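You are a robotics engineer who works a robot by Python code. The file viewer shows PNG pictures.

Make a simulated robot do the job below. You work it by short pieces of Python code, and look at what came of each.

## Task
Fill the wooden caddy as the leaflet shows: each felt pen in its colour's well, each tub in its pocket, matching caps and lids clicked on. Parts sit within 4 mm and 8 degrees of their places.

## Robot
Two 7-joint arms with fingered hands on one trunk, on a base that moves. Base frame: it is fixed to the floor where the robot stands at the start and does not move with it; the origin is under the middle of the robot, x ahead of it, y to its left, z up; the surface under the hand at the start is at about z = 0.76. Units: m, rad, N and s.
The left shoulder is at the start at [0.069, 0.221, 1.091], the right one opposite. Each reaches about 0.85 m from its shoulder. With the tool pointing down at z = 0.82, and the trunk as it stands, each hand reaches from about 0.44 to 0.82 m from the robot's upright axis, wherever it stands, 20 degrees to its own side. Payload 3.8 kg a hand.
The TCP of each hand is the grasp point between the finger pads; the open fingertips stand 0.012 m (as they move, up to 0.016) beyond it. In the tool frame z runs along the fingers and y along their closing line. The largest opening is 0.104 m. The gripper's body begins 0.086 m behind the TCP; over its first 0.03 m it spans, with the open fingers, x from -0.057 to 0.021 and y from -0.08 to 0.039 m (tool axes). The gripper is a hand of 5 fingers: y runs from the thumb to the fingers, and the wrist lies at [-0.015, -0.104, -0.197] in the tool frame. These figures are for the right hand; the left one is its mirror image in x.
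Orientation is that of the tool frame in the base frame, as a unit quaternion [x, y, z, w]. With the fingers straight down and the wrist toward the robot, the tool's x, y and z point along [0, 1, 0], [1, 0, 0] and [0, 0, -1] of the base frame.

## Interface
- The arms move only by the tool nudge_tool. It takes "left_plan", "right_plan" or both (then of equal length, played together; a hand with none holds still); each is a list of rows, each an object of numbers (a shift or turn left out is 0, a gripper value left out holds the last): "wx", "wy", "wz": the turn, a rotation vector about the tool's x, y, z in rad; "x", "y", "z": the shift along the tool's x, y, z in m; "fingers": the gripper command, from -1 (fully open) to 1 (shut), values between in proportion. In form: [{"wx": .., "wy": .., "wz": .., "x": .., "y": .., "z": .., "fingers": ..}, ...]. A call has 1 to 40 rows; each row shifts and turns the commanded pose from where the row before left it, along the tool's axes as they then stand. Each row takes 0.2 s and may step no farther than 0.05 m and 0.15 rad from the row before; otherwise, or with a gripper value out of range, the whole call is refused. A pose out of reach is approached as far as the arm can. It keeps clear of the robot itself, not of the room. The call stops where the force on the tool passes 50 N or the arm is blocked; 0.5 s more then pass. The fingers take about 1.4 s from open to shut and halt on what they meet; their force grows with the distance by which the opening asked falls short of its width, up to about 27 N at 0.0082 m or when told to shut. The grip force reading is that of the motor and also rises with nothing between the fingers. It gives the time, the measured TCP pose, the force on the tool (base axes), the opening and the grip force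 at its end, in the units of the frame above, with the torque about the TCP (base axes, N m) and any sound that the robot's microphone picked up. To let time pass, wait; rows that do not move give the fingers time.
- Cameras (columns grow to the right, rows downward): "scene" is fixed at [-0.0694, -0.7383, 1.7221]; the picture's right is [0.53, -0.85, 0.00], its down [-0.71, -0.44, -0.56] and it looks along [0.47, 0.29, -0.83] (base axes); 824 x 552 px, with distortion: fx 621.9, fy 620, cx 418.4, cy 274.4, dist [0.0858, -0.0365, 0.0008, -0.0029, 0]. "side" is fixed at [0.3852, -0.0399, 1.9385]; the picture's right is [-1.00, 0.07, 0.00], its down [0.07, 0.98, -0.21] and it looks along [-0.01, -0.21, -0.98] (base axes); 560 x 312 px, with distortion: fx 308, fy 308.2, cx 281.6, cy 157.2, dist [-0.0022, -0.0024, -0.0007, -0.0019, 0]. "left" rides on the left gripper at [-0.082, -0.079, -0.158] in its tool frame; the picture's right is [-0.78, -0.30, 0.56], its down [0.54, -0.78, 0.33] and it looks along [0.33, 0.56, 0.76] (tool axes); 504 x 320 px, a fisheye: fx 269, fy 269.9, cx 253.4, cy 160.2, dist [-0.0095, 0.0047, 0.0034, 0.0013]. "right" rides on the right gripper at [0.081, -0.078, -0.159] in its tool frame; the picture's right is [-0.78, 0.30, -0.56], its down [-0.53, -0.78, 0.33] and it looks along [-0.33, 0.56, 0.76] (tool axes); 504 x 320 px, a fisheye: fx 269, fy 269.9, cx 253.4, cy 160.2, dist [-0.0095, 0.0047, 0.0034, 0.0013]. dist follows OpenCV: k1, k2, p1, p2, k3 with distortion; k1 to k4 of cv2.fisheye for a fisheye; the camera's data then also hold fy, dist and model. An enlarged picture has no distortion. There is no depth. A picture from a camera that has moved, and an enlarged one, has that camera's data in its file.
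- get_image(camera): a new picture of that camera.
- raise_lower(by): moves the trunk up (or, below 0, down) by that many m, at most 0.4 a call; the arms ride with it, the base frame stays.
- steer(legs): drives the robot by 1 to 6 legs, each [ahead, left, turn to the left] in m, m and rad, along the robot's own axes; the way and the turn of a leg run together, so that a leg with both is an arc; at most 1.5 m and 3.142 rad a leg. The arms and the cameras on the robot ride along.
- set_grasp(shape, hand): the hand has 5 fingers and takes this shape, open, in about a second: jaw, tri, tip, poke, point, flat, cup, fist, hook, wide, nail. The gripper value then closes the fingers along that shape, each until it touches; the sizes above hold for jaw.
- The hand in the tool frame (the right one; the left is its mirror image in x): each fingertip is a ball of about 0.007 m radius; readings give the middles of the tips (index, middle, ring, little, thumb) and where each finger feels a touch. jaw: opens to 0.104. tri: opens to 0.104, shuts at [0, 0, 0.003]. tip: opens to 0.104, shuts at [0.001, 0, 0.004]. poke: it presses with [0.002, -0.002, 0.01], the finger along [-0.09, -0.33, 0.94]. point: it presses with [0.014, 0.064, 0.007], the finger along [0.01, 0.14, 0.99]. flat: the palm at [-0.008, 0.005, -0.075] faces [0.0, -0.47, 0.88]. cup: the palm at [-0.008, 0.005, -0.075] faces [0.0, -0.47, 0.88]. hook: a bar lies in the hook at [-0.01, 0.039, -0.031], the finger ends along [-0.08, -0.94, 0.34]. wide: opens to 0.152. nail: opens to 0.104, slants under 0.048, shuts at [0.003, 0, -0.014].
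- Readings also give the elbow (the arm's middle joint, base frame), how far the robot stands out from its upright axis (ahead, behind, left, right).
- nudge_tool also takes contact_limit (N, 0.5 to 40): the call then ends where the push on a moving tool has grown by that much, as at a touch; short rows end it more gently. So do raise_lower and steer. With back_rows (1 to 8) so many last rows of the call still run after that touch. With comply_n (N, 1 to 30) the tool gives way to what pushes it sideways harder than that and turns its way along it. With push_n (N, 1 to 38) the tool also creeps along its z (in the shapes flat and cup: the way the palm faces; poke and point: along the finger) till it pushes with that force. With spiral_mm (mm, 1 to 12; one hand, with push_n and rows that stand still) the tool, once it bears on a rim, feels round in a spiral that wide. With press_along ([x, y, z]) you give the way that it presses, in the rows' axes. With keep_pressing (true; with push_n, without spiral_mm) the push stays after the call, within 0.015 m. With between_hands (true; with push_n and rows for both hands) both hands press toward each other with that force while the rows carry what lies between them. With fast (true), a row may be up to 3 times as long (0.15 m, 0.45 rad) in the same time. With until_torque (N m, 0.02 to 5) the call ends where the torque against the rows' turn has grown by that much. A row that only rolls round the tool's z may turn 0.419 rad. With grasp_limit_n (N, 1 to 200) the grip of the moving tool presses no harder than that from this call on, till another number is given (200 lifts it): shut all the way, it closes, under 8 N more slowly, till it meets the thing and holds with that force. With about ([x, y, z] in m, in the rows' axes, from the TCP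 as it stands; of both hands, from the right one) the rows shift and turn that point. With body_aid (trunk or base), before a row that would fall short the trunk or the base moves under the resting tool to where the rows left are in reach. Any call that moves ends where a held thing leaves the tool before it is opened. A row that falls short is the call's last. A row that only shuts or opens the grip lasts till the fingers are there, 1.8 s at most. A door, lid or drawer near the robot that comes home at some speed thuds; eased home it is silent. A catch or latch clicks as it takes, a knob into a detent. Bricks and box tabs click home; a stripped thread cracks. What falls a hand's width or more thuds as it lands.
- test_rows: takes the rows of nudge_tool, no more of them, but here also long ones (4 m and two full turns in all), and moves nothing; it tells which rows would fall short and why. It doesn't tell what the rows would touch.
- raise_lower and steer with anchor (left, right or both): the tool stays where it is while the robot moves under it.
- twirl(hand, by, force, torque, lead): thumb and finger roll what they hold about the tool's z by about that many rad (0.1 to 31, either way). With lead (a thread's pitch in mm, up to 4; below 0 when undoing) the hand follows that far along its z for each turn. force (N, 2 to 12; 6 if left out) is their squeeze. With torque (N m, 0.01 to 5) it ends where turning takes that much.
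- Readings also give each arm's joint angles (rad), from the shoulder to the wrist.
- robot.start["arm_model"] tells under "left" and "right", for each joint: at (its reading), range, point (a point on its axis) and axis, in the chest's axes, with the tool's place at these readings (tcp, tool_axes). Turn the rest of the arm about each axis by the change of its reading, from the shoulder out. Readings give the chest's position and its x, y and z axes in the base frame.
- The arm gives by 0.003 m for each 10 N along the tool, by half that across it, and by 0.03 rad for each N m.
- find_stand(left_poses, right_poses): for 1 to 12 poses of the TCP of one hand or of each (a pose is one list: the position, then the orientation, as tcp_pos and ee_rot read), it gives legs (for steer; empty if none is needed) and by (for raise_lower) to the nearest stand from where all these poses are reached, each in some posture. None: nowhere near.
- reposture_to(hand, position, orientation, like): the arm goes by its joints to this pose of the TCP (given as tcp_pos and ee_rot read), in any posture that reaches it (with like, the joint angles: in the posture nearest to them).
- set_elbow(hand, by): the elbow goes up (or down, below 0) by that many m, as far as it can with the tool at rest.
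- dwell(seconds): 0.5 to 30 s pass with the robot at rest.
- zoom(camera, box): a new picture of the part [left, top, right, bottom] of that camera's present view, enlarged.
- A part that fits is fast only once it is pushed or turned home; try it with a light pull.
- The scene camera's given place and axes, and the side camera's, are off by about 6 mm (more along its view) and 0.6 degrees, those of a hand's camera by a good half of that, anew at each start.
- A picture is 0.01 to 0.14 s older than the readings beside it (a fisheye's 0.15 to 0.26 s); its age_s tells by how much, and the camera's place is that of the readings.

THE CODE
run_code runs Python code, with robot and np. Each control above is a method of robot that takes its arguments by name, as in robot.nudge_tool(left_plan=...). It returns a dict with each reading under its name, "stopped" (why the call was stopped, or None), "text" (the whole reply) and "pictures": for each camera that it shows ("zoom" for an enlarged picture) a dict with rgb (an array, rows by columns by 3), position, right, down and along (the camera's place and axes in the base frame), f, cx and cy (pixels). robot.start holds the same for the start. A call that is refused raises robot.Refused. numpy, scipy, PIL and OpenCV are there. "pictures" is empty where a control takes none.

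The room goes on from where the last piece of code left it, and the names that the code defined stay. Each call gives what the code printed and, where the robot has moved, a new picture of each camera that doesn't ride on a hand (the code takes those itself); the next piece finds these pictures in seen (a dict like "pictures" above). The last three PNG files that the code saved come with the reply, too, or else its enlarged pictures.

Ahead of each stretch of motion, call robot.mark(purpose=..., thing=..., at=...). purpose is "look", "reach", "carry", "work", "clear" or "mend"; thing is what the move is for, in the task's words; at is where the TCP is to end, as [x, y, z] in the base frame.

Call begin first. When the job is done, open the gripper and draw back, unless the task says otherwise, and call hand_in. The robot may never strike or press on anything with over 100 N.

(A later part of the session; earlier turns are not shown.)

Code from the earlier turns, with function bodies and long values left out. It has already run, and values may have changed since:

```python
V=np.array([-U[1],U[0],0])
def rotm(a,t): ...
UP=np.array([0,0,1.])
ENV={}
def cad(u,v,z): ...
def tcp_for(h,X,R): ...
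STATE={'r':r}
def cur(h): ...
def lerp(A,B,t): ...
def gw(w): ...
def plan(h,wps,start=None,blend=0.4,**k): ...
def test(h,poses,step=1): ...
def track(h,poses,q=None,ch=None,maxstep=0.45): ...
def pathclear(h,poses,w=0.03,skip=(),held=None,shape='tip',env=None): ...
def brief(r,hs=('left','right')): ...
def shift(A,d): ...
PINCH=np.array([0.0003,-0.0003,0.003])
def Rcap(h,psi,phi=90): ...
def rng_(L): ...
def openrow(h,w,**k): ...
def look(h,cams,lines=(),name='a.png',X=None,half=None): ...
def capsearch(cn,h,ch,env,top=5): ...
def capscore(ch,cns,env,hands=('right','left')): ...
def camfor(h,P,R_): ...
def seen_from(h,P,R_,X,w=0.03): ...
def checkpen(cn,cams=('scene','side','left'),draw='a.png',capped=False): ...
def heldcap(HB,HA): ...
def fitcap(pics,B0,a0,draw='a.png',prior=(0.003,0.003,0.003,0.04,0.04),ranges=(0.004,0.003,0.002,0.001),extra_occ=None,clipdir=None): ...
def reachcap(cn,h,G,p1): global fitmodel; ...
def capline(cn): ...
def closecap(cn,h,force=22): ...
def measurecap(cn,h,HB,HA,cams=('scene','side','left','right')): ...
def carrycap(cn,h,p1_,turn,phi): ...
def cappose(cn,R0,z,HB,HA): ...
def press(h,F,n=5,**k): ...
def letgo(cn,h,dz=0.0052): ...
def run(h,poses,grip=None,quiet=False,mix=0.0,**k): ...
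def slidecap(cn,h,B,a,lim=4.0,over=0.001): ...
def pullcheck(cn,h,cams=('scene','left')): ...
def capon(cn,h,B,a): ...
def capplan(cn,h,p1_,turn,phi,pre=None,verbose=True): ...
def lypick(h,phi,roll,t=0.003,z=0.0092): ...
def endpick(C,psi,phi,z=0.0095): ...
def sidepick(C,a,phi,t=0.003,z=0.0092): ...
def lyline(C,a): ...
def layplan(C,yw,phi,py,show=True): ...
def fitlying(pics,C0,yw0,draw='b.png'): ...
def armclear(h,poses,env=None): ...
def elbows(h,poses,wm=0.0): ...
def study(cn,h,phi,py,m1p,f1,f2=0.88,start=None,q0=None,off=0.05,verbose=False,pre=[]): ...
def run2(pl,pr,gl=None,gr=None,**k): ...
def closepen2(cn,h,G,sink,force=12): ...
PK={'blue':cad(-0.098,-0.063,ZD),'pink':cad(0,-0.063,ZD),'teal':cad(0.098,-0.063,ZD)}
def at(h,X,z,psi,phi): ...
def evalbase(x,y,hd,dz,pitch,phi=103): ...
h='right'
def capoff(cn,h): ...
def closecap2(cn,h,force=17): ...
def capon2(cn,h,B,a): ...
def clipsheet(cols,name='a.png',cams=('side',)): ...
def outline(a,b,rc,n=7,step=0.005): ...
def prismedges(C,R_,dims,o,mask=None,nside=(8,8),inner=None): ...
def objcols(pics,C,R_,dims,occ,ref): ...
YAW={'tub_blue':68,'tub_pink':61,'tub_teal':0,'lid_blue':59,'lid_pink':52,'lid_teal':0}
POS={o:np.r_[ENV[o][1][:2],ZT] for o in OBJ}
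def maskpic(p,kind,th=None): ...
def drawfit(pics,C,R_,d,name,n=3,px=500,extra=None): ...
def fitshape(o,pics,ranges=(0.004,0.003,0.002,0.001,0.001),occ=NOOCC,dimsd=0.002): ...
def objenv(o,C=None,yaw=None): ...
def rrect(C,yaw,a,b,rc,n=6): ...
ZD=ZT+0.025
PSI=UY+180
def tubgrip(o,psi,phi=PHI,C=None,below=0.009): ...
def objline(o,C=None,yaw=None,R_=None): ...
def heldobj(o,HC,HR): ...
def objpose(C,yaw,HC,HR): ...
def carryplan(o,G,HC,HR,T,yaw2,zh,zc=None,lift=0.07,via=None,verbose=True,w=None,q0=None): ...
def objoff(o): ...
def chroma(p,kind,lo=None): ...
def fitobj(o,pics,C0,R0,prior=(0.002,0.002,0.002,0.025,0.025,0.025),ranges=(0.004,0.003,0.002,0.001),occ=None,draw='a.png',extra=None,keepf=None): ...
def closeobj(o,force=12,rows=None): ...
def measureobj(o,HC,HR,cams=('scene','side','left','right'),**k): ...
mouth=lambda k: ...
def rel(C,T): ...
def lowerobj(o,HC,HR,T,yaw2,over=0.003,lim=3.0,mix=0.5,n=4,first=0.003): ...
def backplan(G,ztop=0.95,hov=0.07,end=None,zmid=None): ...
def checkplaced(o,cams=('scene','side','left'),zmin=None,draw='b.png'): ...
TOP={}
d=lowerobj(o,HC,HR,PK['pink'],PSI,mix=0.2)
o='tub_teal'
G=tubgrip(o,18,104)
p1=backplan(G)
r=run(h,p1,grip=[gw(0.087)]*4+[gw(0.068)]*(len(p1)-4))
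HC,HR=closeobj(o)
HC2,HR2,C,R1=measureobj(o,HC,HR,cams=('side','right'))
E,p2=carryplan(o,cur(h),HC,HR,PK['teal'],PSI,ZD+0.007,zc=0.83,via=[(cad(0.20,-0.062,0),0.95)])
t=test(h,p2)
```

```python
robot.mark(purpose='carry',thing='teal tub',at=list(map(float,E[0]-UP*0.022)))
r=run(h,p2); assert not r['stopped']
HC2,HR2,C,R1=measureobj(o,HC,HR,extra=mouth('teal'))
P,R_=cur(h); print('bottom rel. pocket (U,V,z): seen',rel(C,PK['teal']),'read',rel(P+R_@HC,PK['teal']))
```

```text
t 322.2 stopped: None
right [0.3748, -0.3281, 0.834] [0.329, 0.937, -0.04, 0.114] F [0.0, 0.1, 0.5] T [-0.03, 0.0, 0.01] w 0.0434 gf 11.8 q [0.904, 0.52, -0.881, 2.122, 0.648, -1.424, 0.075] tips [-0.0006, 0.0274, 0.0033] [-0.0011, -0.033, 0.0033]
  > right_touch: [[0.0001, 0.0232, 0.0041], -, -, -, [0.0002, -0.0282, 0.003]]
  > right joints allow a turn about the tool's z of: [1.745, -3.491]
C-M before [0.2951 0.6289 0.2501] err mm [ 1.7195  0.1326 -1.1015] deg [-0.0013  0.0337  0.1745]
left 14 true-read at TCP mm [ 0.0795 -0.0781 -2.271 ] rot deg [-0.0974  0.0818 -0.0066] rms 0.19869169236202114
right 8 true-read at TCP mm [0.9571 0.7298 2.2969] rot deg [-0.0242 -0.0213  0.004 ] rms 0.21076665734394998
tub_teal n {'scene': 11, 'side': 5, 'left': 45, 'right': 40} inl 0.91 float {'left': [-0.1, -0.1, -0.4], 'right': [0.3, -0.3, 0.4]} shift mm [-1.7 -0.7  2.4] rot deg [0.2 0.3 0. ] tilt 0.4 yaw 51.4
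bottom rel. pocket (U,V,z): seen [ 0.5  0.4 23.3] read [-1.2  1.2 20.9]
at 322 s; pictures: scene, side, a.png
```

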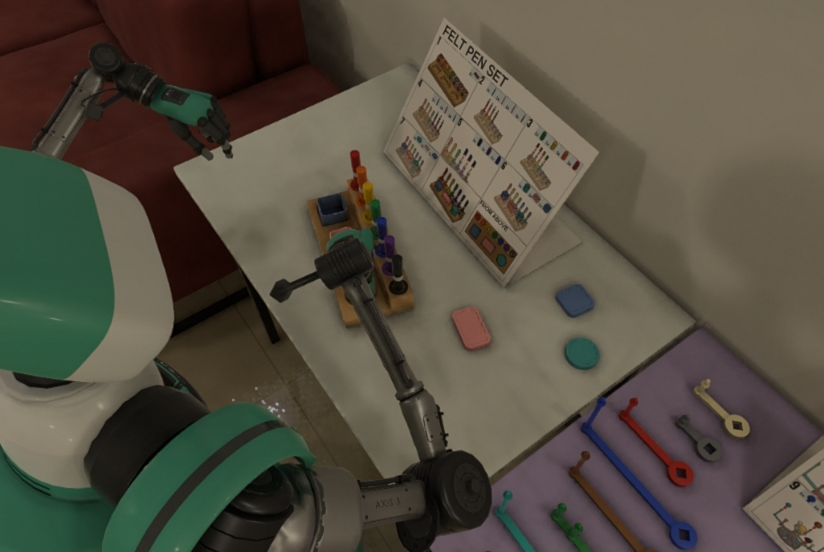

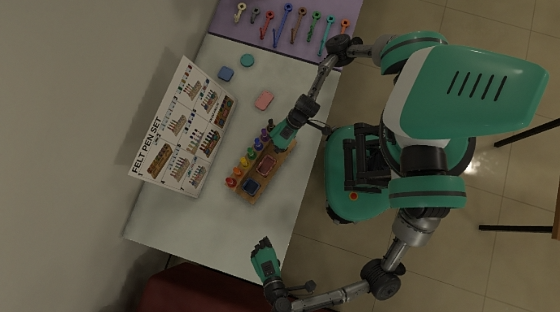

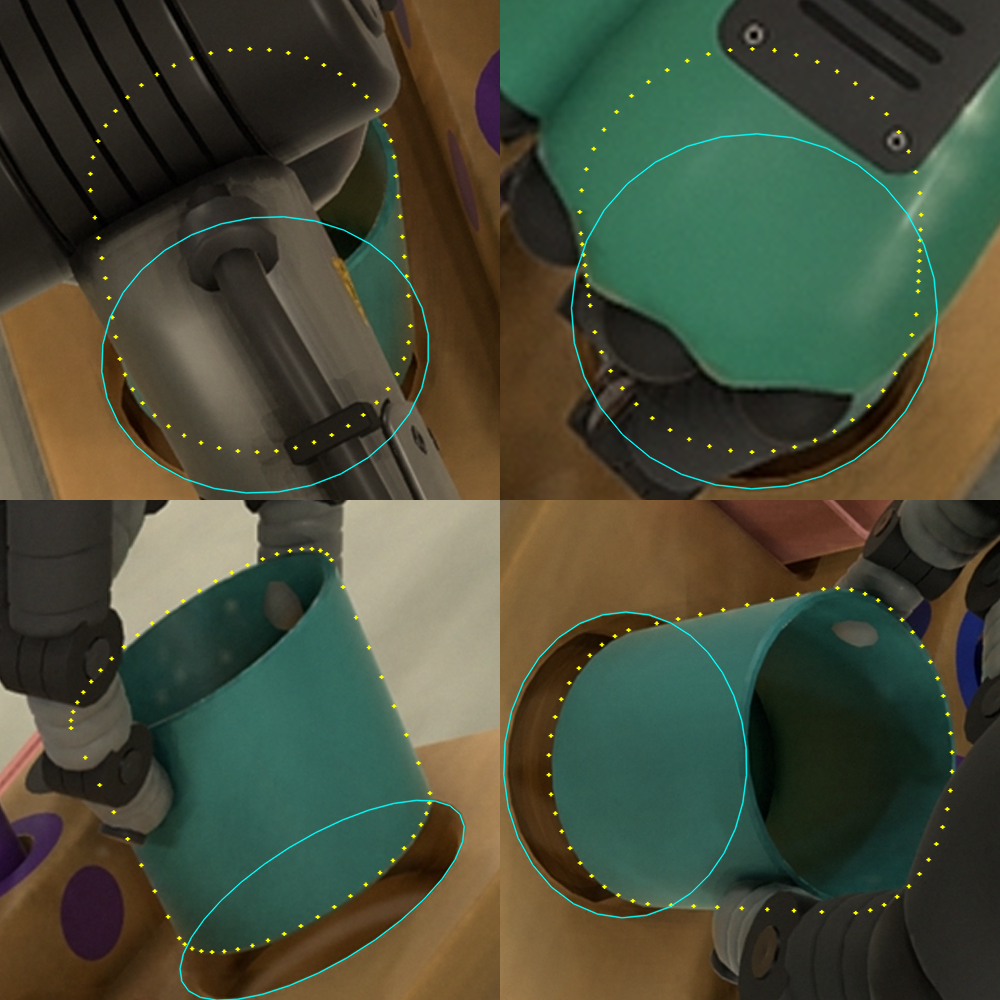

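```python
d=lowerobj(o,HC,HR,PK['teal'],PSI,mix=0.0)
HC2,HR2,C,R1=measureobj(o,HC,HR,extra=mouth('teal'),keepf=lambda X,oo:X[:,2]>ZD+0.002,cams=('scene','left','right')); print(rel(C,PK['teal']))
def lidgrip(o,psi,phi=100,z=0.0095):
    R_=Rcap('right',psi,phi); return tcp_for('right',POS[o]+UP*z,R_),R_
if abs(d[2])<2.5:
    POS['tub_teal']=PK['teal'].copy(); YAW['tub_teal']=PSI; ENV['tub_teal']=objenv('tub_teal')
    o='lid_blue'; G=lidgrip(o,YAW[o]); HCp=G[1].T@(POS[o]-G[0]); HRp=G[1].T@rotm(UP,np.radians(YAW[o]))
    s=cur(h); p1=plan(h,[shift(s,UP*0.06-V*0.01),(cad(0.21,-0.06,0.865),lerp(s,G,0.3)[1]),shift(G,UP*0.07),shift(G,UP*0.012)],blend=0.4)
    q,m=track(h,p1+[G]); print(len(p1),test(h,p1+[G]),pathclear(h,p1+[G],0.068,skip=(o,)),np.round(m,2))
    T=TOP['blue'][0]-UP*0.007
    E,p2=carryplan(o,G,HCp,HRp,T,PSI,T[2]+0.007+0.007,zc=0.862,lift=0.08,via=[(cad(0.205,-0.062,0),0.8),(cad(0.10,-0.082,0),1.0)],q0=q[-1]); print(test(h,p1+[G]+p2)); print(np.round(elbows(h,p1+p2,0.1)[::3],2))
```

```text
t 323.9 stopped: stopped in row 5 (right hand): the force on the tool changed by as much as was asked; the commanded pose now lies on the row's line, as far along as the tool got
right [0.3732, -0.328, 0.8144] [0.329, 0.937, -0.04, 0.114] F [0.0, 0.0, 0.5] T [0.0, 0.01, -0.01] w 0.0434 gf 12.1 q [0.867, 0.531, -0.902, 2.108, 0.613, -1.374, 0.068] tips [-0.0006, 0.0274, 0.0033] [-0.0011, -0.033, 0.0033]
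  > right_touch: [[-0.0005, 0.0216, 0.0039], -, -, -, [-0.0007, -0.0275, 0.003]]
  > right joints allow a turn about the tool's z of: [1.745, -3.491]
  > stopped in row 5 (right hand): the force on the tool changed by as much as was asked; the commanded pose now lies on the row's line, as far along as the tool got
C-M before [-2.0312 -0.6848  0.6651] err mm [0.1195 0.2326 4.2985] deg [-0.0013  0.0337  0.1745]
bottom rel. target (U,V,z) [-0.2 -0.1  1.3]
left 14 true-read at TCP mm [ 0.3023  0.1265 -2.5784] rot deg [-0.1129  0.1209  0.002 ] rms 0.21556428269907166
right 7 true-read at TCP mm [-1.2232  0.3102 -0.092 ] rot deg [-0.0013  0.0353  0.0208] rms 0.20699996118625266
tub_teal n {'scene': 5, 'left': 18, 'right': 18} inl 0.93 float {'left': [-0.1, -0.0, 0.0], 'right': [-0.1, 0.1, -0.1]} shift mm [ 0.  -1.1 -0.7] rot deg [-0.3  0.8 -0. ] tilt 0.8 yaw 51.4
[0.6 0.7 0.6]
16 every row is in reach [(7, 'tub_teal'), (19, 'pen_purple'), (27, 'pen_black'), (27, 'pen_black'), (35, 'pen_black'), (25, 'pen_black'), (31, 'pen_black'), (55, 'pen_black'), (73, 'lid_pink'), (73, 'lid_pink'), (46, 'leaf'), (28, 'leaf'), (34, 'leaf'), (46, 'leaf'), (42, 'table'), (32, 'table'), (20, 'table')] [0.39 0.37 0.26 0.16 0.14 0.22 0.35 0.49 0.61 0.63 0.59 0.56 0.56 0.36 0.3  0.28 0.25]
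21 margin [0.27 0.34 0.54 0.52 0.53 0.56 0.53 0.51 0.44 0.31 0.2  0.15 0.21 0.32 0.38 0.42 0.47 0.4  0.3  0.28 0.29 0.29]
hand (2, 'tub_blue') end open [(8, 'tub_blue')]
[(39, 'held:table'), (41, 'leaf'), (36, 'leaf'), (42, 'leaf'), (60, 'held:leaf'), (80, 'held:lid_pink'), (71, 'pen_black'), (42, 'pen_black'), (26, 'pen_black'), (31, 'pen_black'), (36, 'pen_black'), (27, 'pen_black'), (31, 'pen_purple'), (32, 'pen_blue'), (31, 'pen_green'), (29, 'pen_green'), (25, 'pen_yellow'), (20, 'pen_orange'), (12, 'pen_red'), (7, 'held:tub_blue')]
every row is in reach
[[ 0.12 -0.65  0.9   0.04  0.39]
 [ 0.09 -0.7   0.91  0.02  0.16]
 [ 0.05 -0.73  0.93 -0.    0.35]
 [ 0.09 -0.73  0.96  0.03  0.74]
 [ 0.16 -0.68  0.97  0.08  0.63]
 [ 0.19 -0.65  0.99  0.09  0.28]
 [ 0.17 -0.67  0.98  0.09  0.54]
 [ 0.1  -0.72  0.95  0.04  0.67]
 [ 0.06 -0.74  0.94  0.01  0.44]
 [ 0.08 -0.71  0.92  0.01  0.15]
 [ 0.16 -0.63  0.92  0.06  0.45]
 [ 0.21 -0.54  0.95  0.07  0.52]
 [ 0.21 -0.5   0.95  0.06  0.38]]
at 324 s; pictures: scene, side, a.png
```

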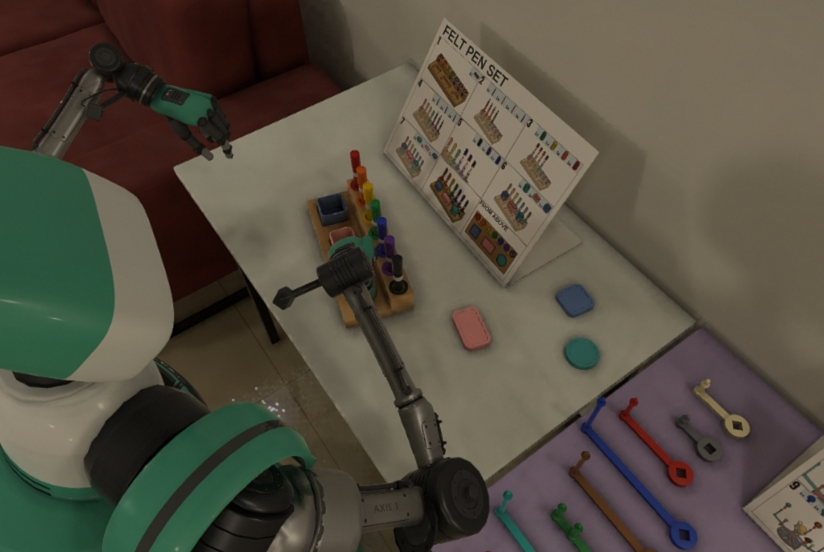

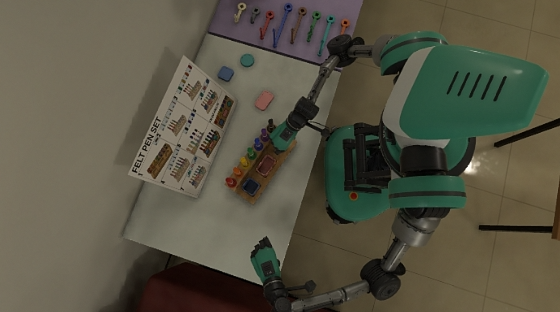

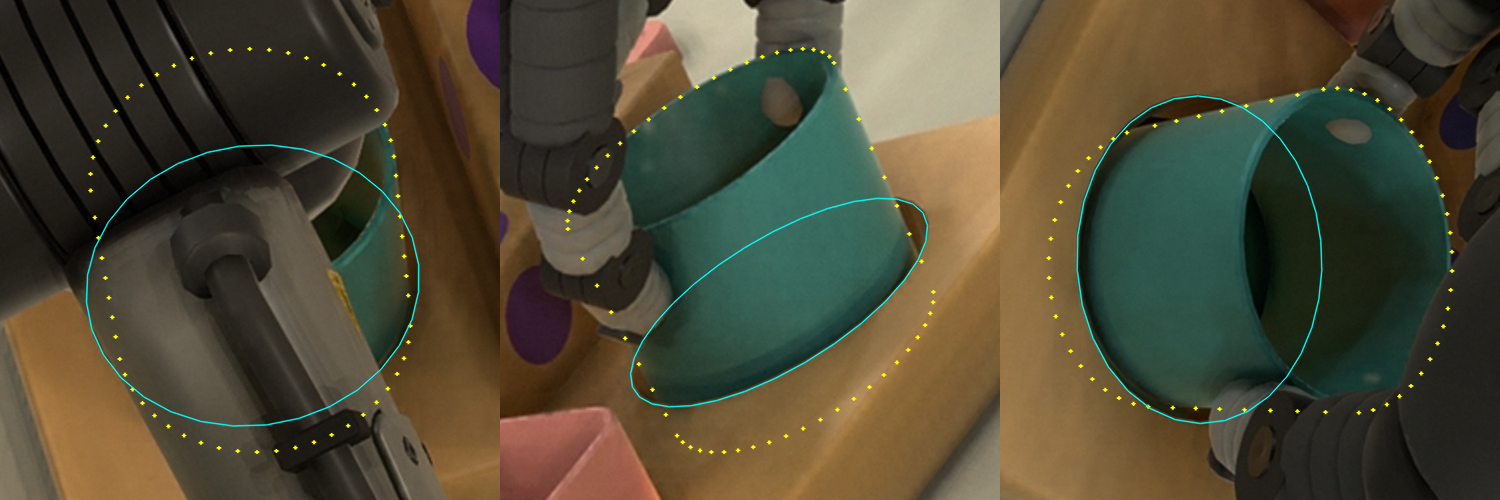

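```python
robot.mark(purpose='clear',thing='teal tub',at=list(map(float,cur(h)[0]+UP*0.06)))
r=openrow(h,0.066); brief(r,(h,))
s=cur(h); p1=plan(h,[shift(s,UP*0.06-V*0.01),(cad(0.21,-0.06,0.865),lerp(s,G,0.3)[1]),shift(G,UP*0.07),shift(G,UP*0.012)],blend=0.4); assert test(h,p1+[G]).startswith('every')
robot.mark(purpose='reach',thing='blue lid',at=list(map(float,G[0])))
r=run(h,p1,grip=gw(0.068)); assert not r['stopped']
objoff(o)
TOP['teal']=checkplaced('tub_teal')
S=look('right',['scene','side','right'],objline(o),X=POS[o]+UP*0.015,half={'scene':46,'side':26,'right':80})
```

```text
t 325.4 stopped: None
right [0.3735, -0.3295, 0.8136] [0.329, 0.937, -0.04, 0.114] F [0.6, -0.4, -0.3] T [0.02, 0.0, 0.02] w 0.0684 gf 0.0 q [0.866, 0.532, -0.902, 2.108, 0.613, -1.374, 0.068] tips [-0.0003, 0.0398, 0.0042] [0.0002, -0.0414, 0.0024]
  > left_mean force: [-0.15, 0.16, 0.01]
  > right_mean force: [0.02, 0.05, 0.4]
  > right joints allow a turn about the tool's z of: [1.745, -3.491]
t 329.1 stopped: None
right [0.5719, -0.6586, 0.7861] [0.266, 0.96, -0.022, 0.085] F [0.6, -0.3, 0.7] T [-0.04, 0.0, 0.01] w 0.0697 gf 0.1 q [1.269, 0.527, -0.564, 0.689, 1.311, -1.269, -1.34] tips [0.0003, 0.0413, 0.0047] [0.0002, -0.0428, 0.0023]
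  > right joints allow a turn about the tool's z of: [2.793, -0.175]
C-M before [-0.5105  1.4119  0.3975] err mm [-3.5591 -0.8731  1.1446] deg [ 0.1095 -0.1497 -0.2778]
axis in tool (measured) [-2.2592  2.2717  3.4624] (commanded) [-0.8716  1.4404  2.7933] tips [[0.0003, 0.0413, 0.0047], [0.0002, -0.0428, 0.0023]] heights [21.0942 23.2241]
left 14 true-read at TCP mm [-0.0069 -0.1296 -2.1944] rot deg [-0.0958  0.0773 -0.0042] rms 0.1991774455698711
tub_teal n {'scene': 31, 'side': 35, 'left': 33} inl 0.96 float {'left': [-0.2, -0.0, -0.1]} shift mm [ 0.5 -1.4  0.6] rot deg [-0.2 -0.2  0. ] tilt 0.3 yaw 51.2
tub_teal top rel. pocket (U,V,z) [ 0.7  1.  50. ]
at 329 s; pictures: scene, side, b.png, a.png
```

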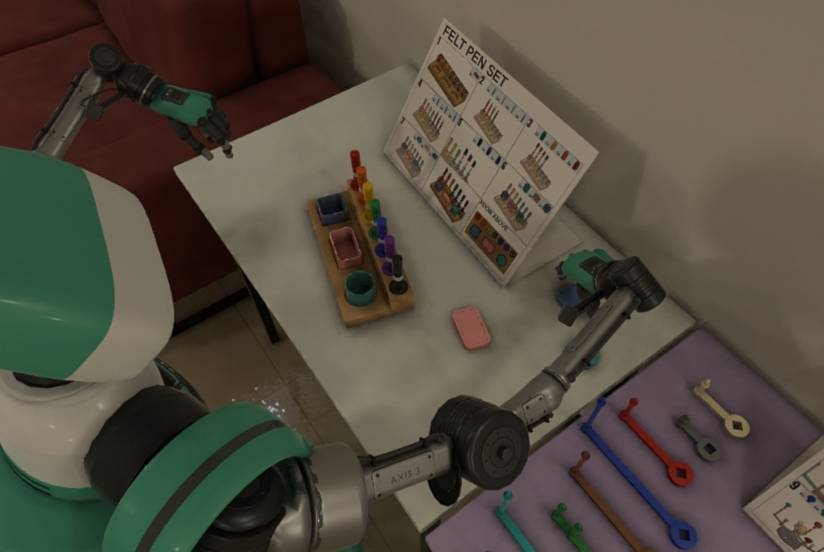

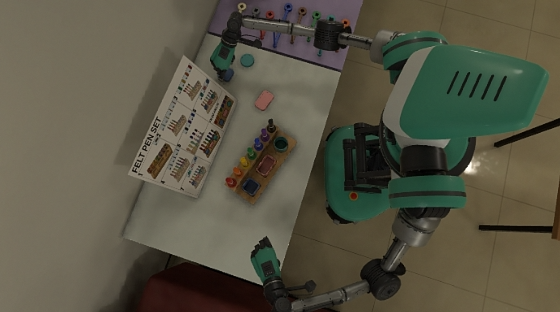

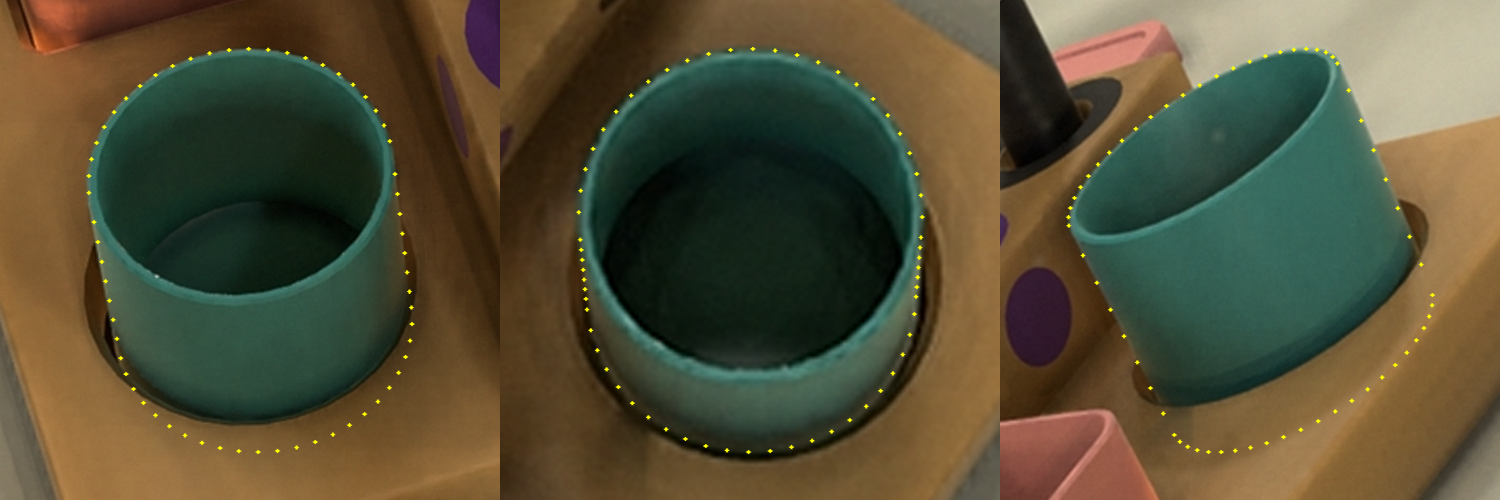

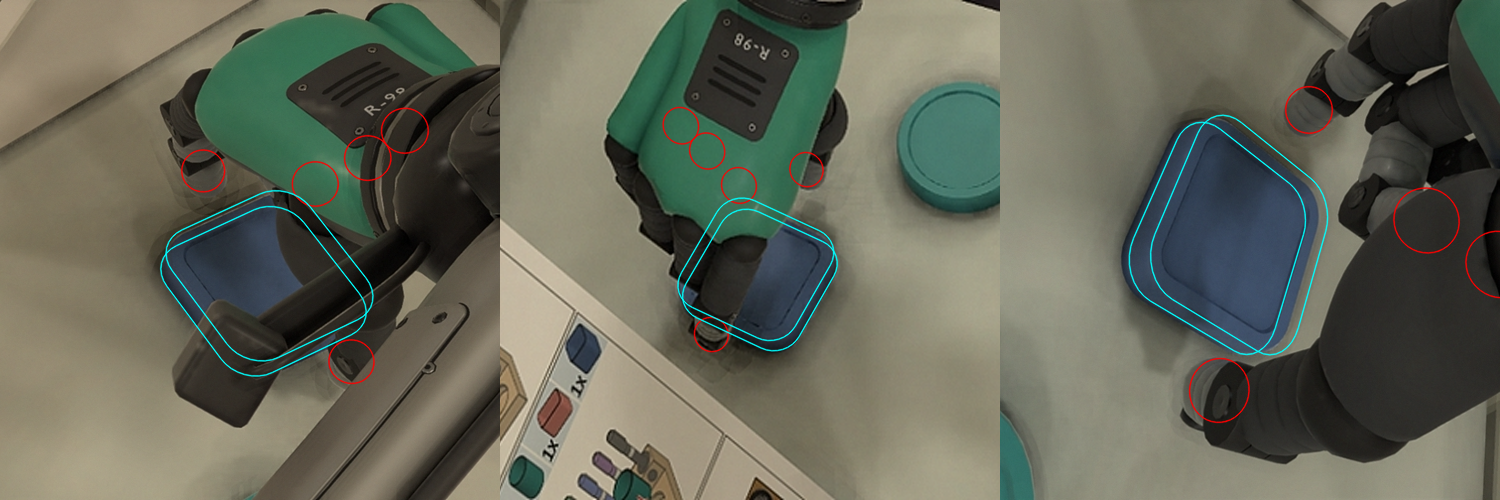

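```python
import inspect
print(h,o); objoff(o); print(G, cur(h))
S=look(h,('scene','side','right'),objline(o),X=POS[o]+UP*0.005,half={'scene':50,'side':30,'left':80,'right':110})
print(PINCH)
```

```text
right lid_blue
axis in tool (measured) [-2.2592  2.2717  3.4624] (commanded) [-0.8716  1.4404  2.7933] tips [[0.0003, 0.0413, 0.0047], [0.0002, -0.0428, 0.0023]] heights [21.0942 23.2241]
(array([ 0.5755, -0.6577,  0.773 ]), array([[-0.847 ,  0.5103,  0.1493],
       [ 0.5025,  0.86  , -0.0886],
       [-0.1736,  0.    , -0.9848]])) (array([ 0.5719, -0.6586,  0.7861]), array([[-0.844 ,  0.5144,  0.1515],
       [ 0.5069,  0.8575, -0.0875],
       [-0.1749,  0.003 , -0.9846]]))
[ 0.0003 -0.0003  0.003 ]
at 329 s; pictures: scene, side, a.png
```

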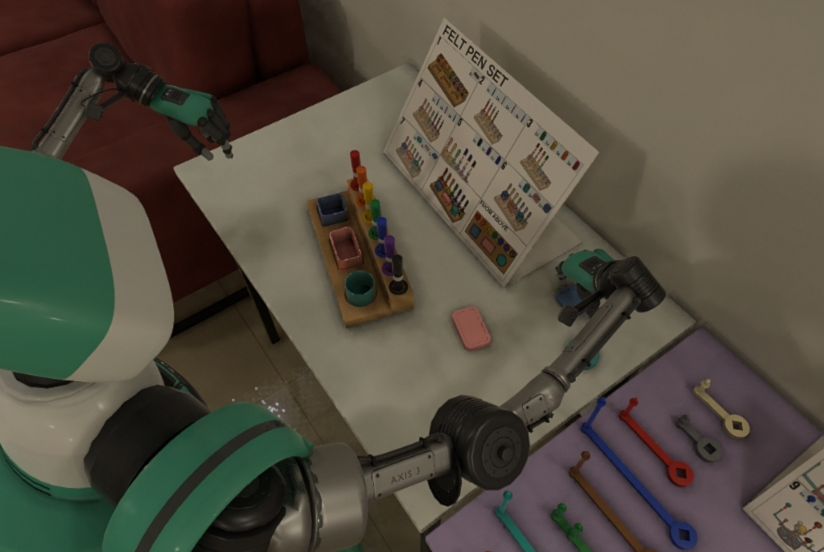

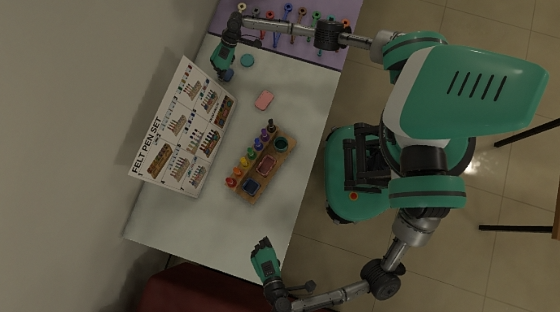

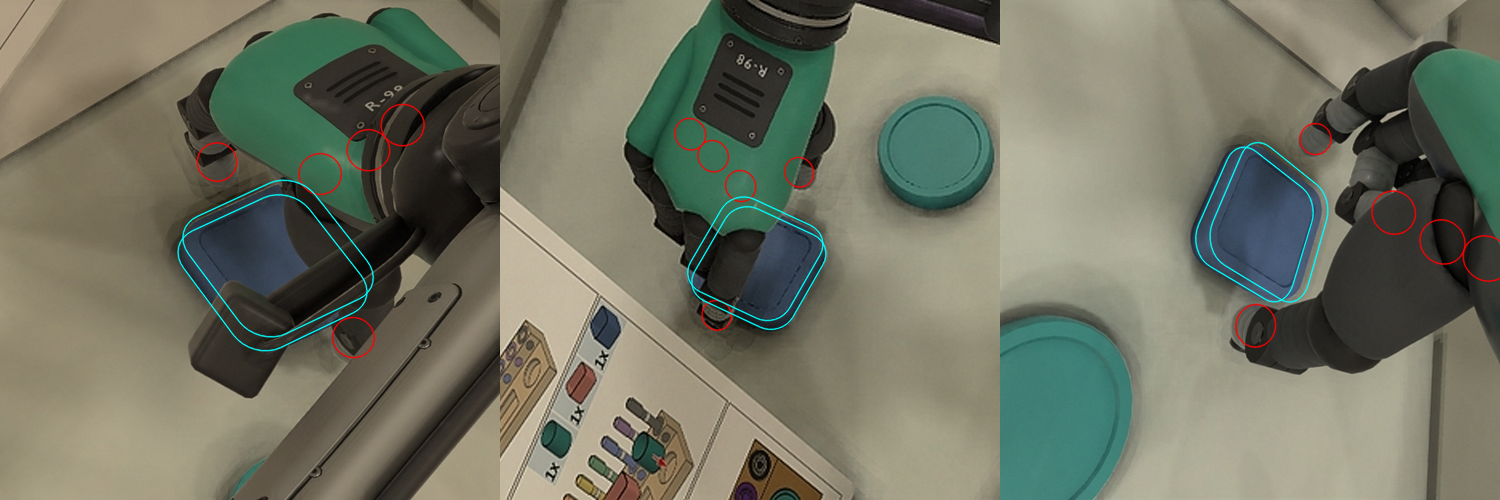

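```python
robot.mark(purpose='reach',thing='blue lid',at=[float(x) for x in G[0]])
r=run(h,[shift(G,UP*0.004),shift(G,-UP*0.001),shift(G,-UP*0.005)],contact_limit=2,mix=0.3)
objoff(o)
S=look(h,('scene','side','right'),objline(o),X=POS[o]+UP*0.005,half={'scene':50,'side':30,'left':80,'right':110})
```

```text
t 330.5 stopped: stopped in row 3 (right hand): the force on the tool changed by as much as was asked; the commanded pose now lies on the row's line, as far along as the tool got
right [0.5743, -0.6575, 0.7711] [0.262, 0.961, -0.022, 0.086] F [0.1, -0.3, 0.5] T [0.01, 0.01, -0.01] w 0.07 gf 0.0 q [1.286, 0.492, -0.562, 0.606, 1.309, -1.25, -1.398] tips [0.0003, 0.0413, 0.0047] [0.0002, -0.0428, 0.0023]
  > right_touch: [[0.0024, 0.0451, 0.0117], -, -, -, [0.0032, -0.0478, 0.011]]
  > right joints allow a turn about the tool's z of: [2.793, 0.0]
  > stopped in row 3 (right hand): the force on the tool changed by as much as was asked; the commanded pose now lies on the row's line, as far along as the tool got
C-M before [ 1.6877 -0.0365 -0.3844] err mm [-1.1591  0.2269  3.1446] deg [ 0.0434 -0.2396  0.1954]
axis in tool (measured) [-0.7858  0.0834  3.1961] (commanded) [ 1.2017 -0.6079  4.8122] tips [[0.0003, 0.0413, 0.0047], [0.0002, -0.0428, 0.0023]] heights [6.087 8.233]
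at 331 s; pictures: scene, side, a.png
```

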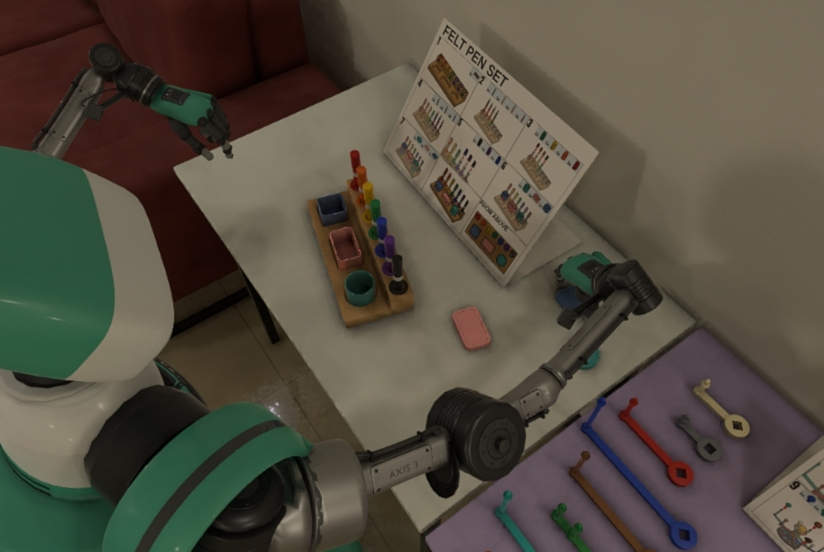

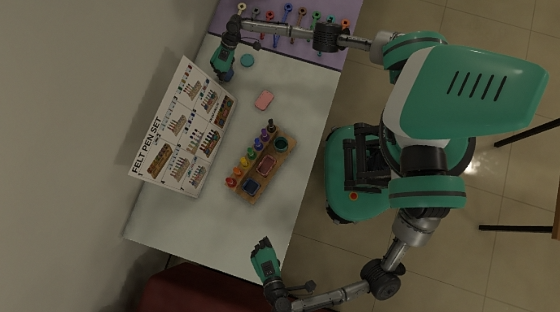

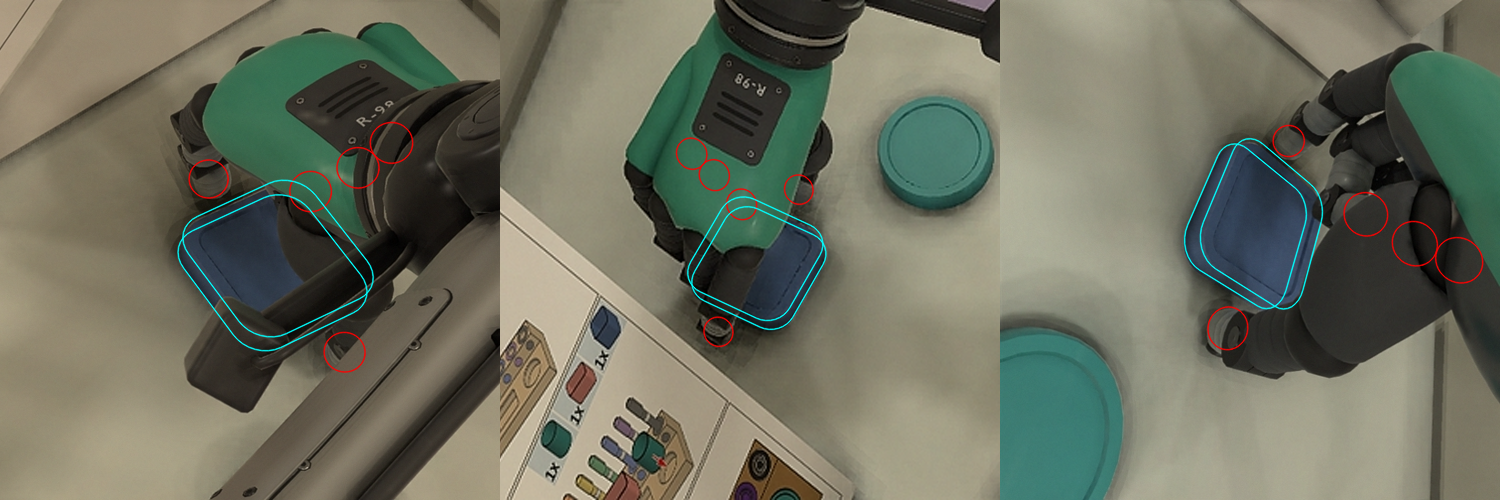

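```python
HC,HR=closeobj(o,force=12)
print(HC*1000)
S=look(h,('scene','side','right'),objline(o),X=POS[o]+UP*0.005,half={'scene':50,'side':30,'left':80,'right':110})
```

```text
t 331.4 stopped: None
right [0.5743, -0.6571, 0.7716] [0.262, 0.961, -0.023, 0.086] F [0.2, -0.5, 2.2] T [0.03, -0.03, 0.0] w 0.0555 gf 0.1 q [1.286, 0.492, -0.562, 0.607, 1.307, -1.25, -1.398] tips [-0.0003, 0.0333, 0.004] [0.0002, -0.0347, 0.0029]
  > left_mean force: [0.03, 0.36, 0.14]
  > right_mean force: [0.36, 0.1, 1.81]
  > right_touch: [[0.0037, 0.0358, 0.0113], -, -, -, [0.0019, -0.0352, 0.0097]]
  > right joints allow a turn about the tool's z of: [2.793, 0.0]
tip separation 0.068 heights [7.2963 8.2319]
[ 0.4603 -0.7    11.2475]
at 331 s; pictures: scene, side, a.png
```

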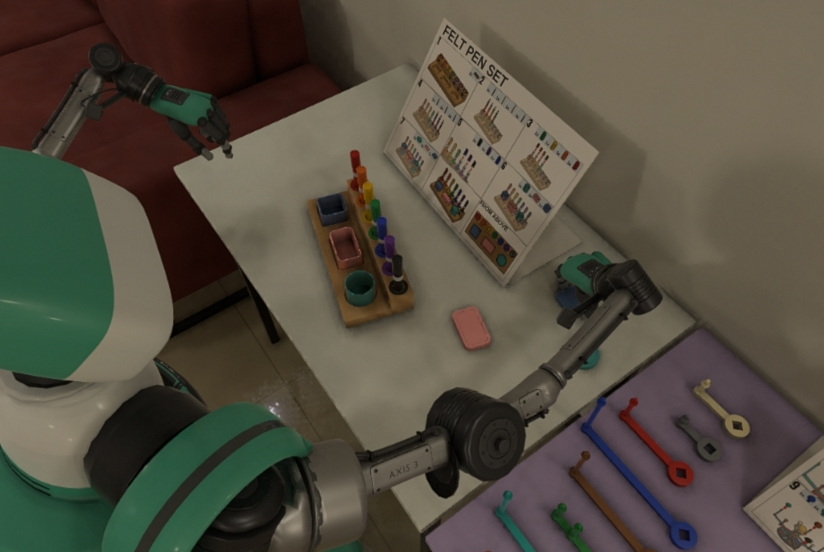

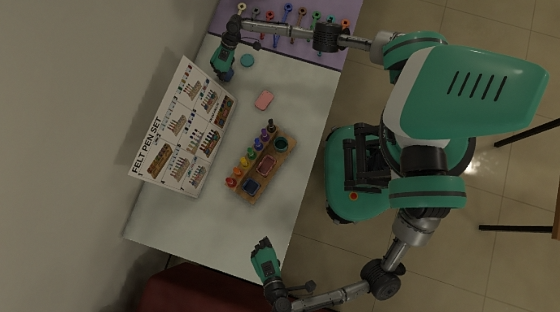

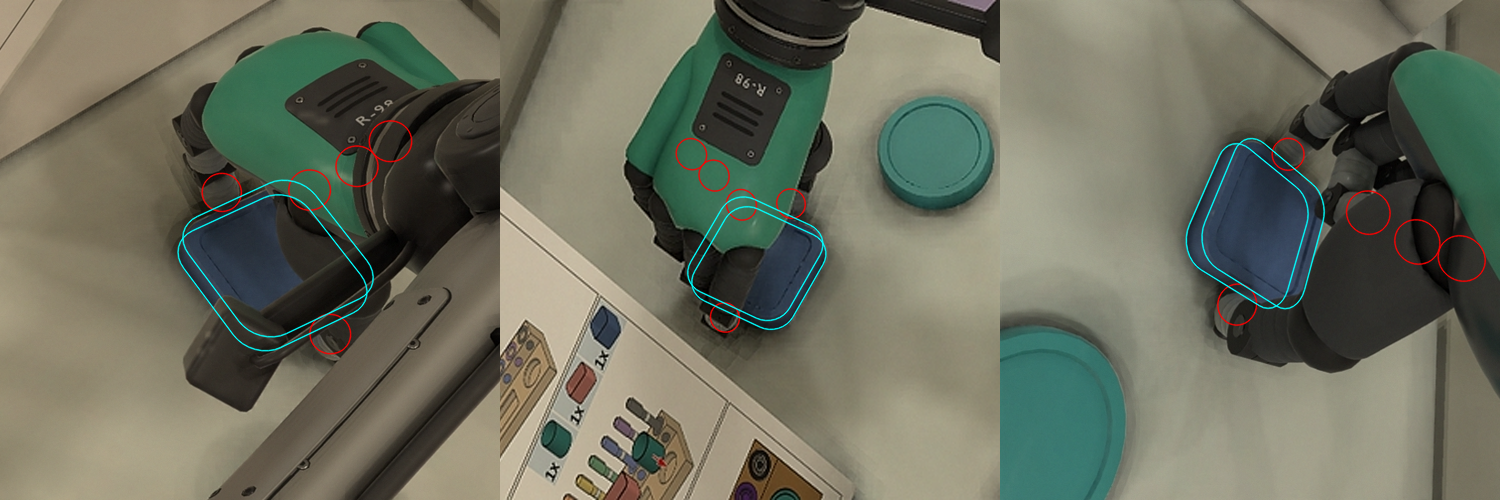

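```python
r=robot.nudge_tool(right_plan=[dict(z=0.0)]*2); STATE['r']=r; brief(r,(h,))
S=look(h,('scene','side','right'),objline(o),X=POS[o]+UP*0.005,half={'scene':50,'side':30,'left':80,'right':110})
```

```text
t 332.3 stopped: None
right [0.575, -0.6573, 0.7722] [0.262, 0.961, -0.023, 0.086] F [0.0, 0.2, 3.1] T [0.01, 0.02, -0.01] w 0.0488 gf 12.0 q [1.286, 0.494, -0.562, 0.607, 1.307, -1.25, -1.396] tips [0.0, 0.0311, 0.0042] [0.0003, -0.0334, 0.0031]
  > left_mean force: [-0.15, -0.11, -0.07]
  > right_mean force: [0.28, -0.01, 2.19]
  > right_touch: [[0.0006, 0.0268, 0.0046], -, -, -, [0.0005, -0.0283, 0.0039]]
  > right joints allow a turn about the tool's z of: [2.793, 0.0]
at 332 s; pictures: scene, side, a.png
```

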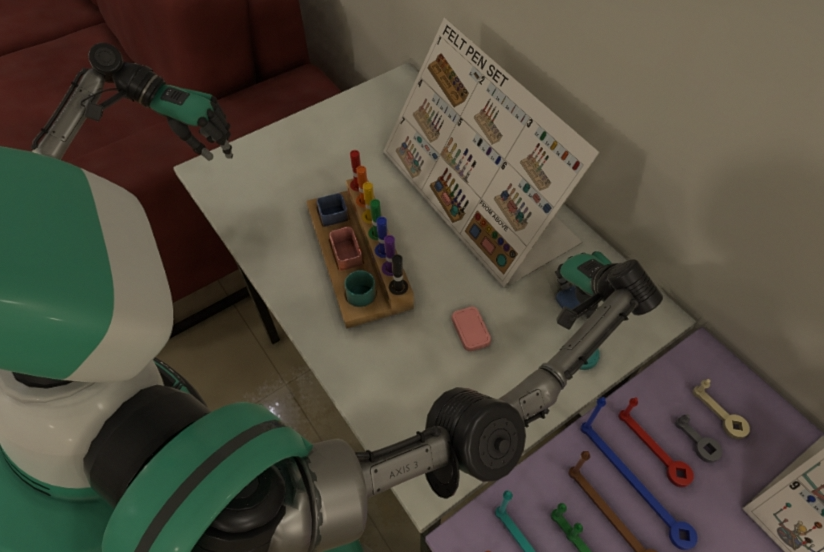

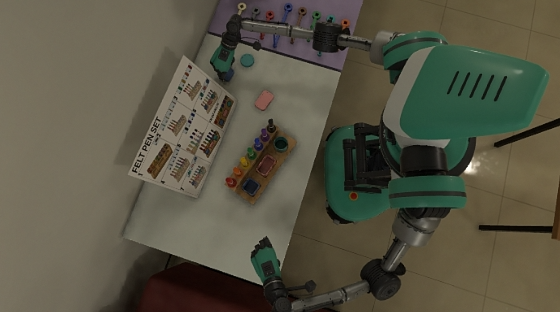

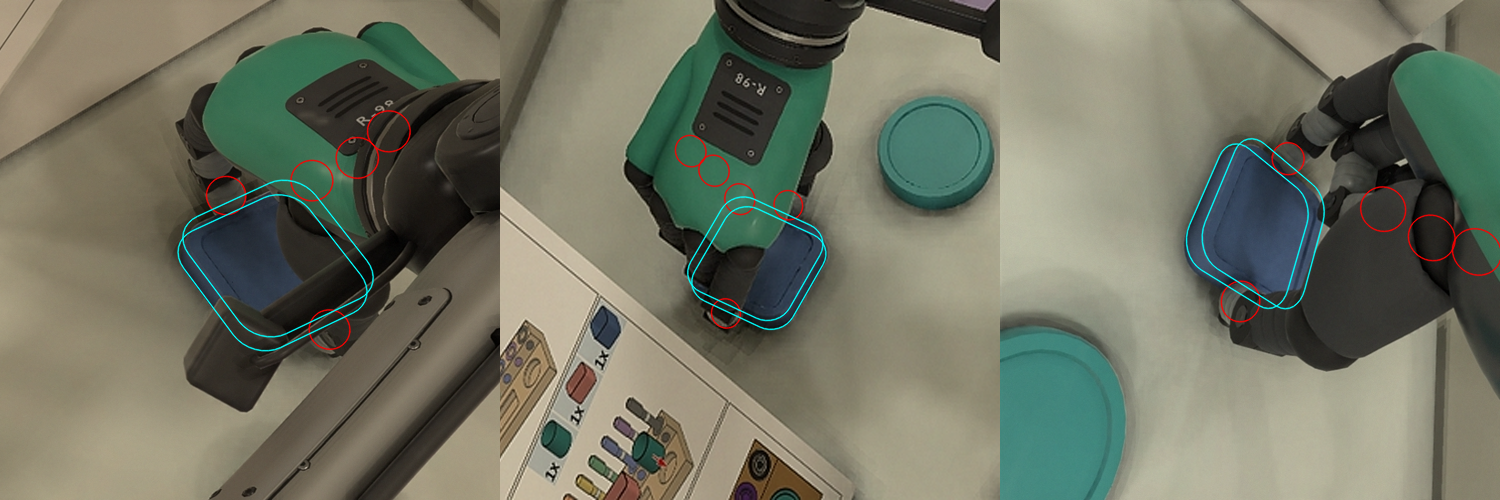

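```python
t=np.array(r[h+'_fingertips']); P,R_=cur(h); HC=R_.T@(POS[o]-P); HC[1]=(0.0268-0.0283)/2; HR=R_.T@rotm(UP,np.radians(YAW[o])); print(HC*1000)
k='blue'; T=TOP[k][0]-UP*0.007; print(T,PSI)
E,p2=carryplan(o,cur(h),HC,HR,T,PSI,T[2]+0.016,zc=0.862,lift=0.08,via=[(cad(0.205,-0.062,0),0.8),(cad(0.10,-0.082,0),1.0)])
for p in p2: print(np.round(p[0],3))
```

```text
[ 1.2602 -0.75   11.7129]
[ 0.4944 -0.1789  0.805 ] 51.18313142185997
21 margin [0.28 0.35 0.55 0.61 0.58 0.56 0.54 0.51 0.44 0.31 0.2  0.15 0.21 0.32 0.38 0.42 0.47 0.41 0.31 0.28 0.28 0.29]
hand (2, 'tub_blue') end open [(8, 'tub_blue')]
[(39, 'held:table'), (41, 'leaf'), (36, 'leaf'), (42, 'leaf'), (60, 'held:leaf'), (80, 'held:lid_pink'), (71, 'pen_black'), (42, 'pen_black'), (26, 'pen_black'), (31, 'pen_black'), (36, 'pen_black'), (27, 'pen_black'), (31, 'pen_purple'), (32, 'pen_blue'), (31, 'pen_green'), (29, 'pen_green'), (25, 'pen_yellow'), (21, 'pen_orange'), (13, 'pen_red'), (9, 'held:tub_blue')]
[ 0.575 -0.657  0.782]
[ 0.575 -0.657  0.811]
[ 0.564 -0.647  0.845]
[ 0.536 -0.622  0.855]
[ 0.507 -0.596  0.858]
[ 0.478 -0.57   0.86 ]
[ 0.449 -0.544  0.862]
[ 0.42  -0.518  0.865]
[ 0.391 -0.492  0.867]
[ 0.362 -0.465  0.869]
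[ 0.336 -0.436  0.871]
[ 0.321 -0.401  0.873]
[ 0.332 -0.364  0.874]
[ 0.352 -0.331  0.873]
[ 0.376 -0.3    0.872]
[ 0.401 -0.27   0.87 ]
[ 0.428 -0.241  0.868]
[ 0.454 -0.213  0.866]
[ 0.48  -0.184  0.863]
[ 0.493 -0.177  0.842]
[ 0.494 -0.178  0.833]
at 332 s; pictures: none, as the robot has not moved
```

```python
robot.mark(purpose='carry',thing='blue lid',at=[float(x) for x in objpose(T,PSI,HC,HR)[0]])
r=run(h,p2[:2],mix=0.2)
if r['stopped'] is None and r['right_gripper_force']>10 and r['right_width']>0.047:
    r=run(h,p2[2:],mix=0.0)
P,R_=cur(h); print(rel(P+R_@HC,T))
S=look(h,('scene','side','left','right'),objline(o,P+R_@HC,R_=R_@HR)+objline('tub_blue'),X=P+R_@HC,half={'scene':40,'side':20,'left':70,'right':100})
```

```text
t 333.2 stopped: None
right [0.575, -0.6562, 0.8108] [0.262, 0.961, -0.023, 0.085] F [0.0, 0.2, -0.5] T [-0.03, 0.02, -0.01] w 0.0485 gf 12.2 q [1.304, 0.531, -0.555, 0.707, 1.295, -1.314, -1.314] tips [0.0, 0.0311, 0.0042] [0.0003, -0.0334, 0.0031]
  > right_touch: [[-0.0006, 0.0262, 0.0055], -, -, -, [-0.0001, -0.0265, 0.0039]]
  > right joints allow a turn about the tool's z of: [2.967, -0.175]
C-M before [ 1.3552 -0.4298  1.0293] err mm [ 0.      1.1    -0.6836] deg [ 0.03    0.1101 -0.0026]
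t 337.4 stopped: None
right [0.4959, -0.1793, 0.8311] [0.33, 0.94, -0.032, 0.083] F [0.6, 0.0, -0.3] T [0.03, 0.0, 0.04] w 0.0484 gf 11.4 q [1.246, -0.024, -1.04, 1.272, 0.677, -1.22, 0.017] tips [0.0, 0.0311, 0.0042] [0.0002, -0.0326, 0.0025]
  > right_touch: [[-0.0009, 0.0273, 0.0053], -, -, -, [0.0002, -0.0269, 0.0038]]
  > right joints allow a turn about the tool's z of: [1.571, -0.873]
C-M before [-0.084  -1.0816  0.7601] err mm [ 1.7115 -1.5439 -1.6875] deg [-0.2703  0.2341 -0.0851]
[ 0.2  2.3 14.3]
at 337 s; pictures: scene, side, a.png
```

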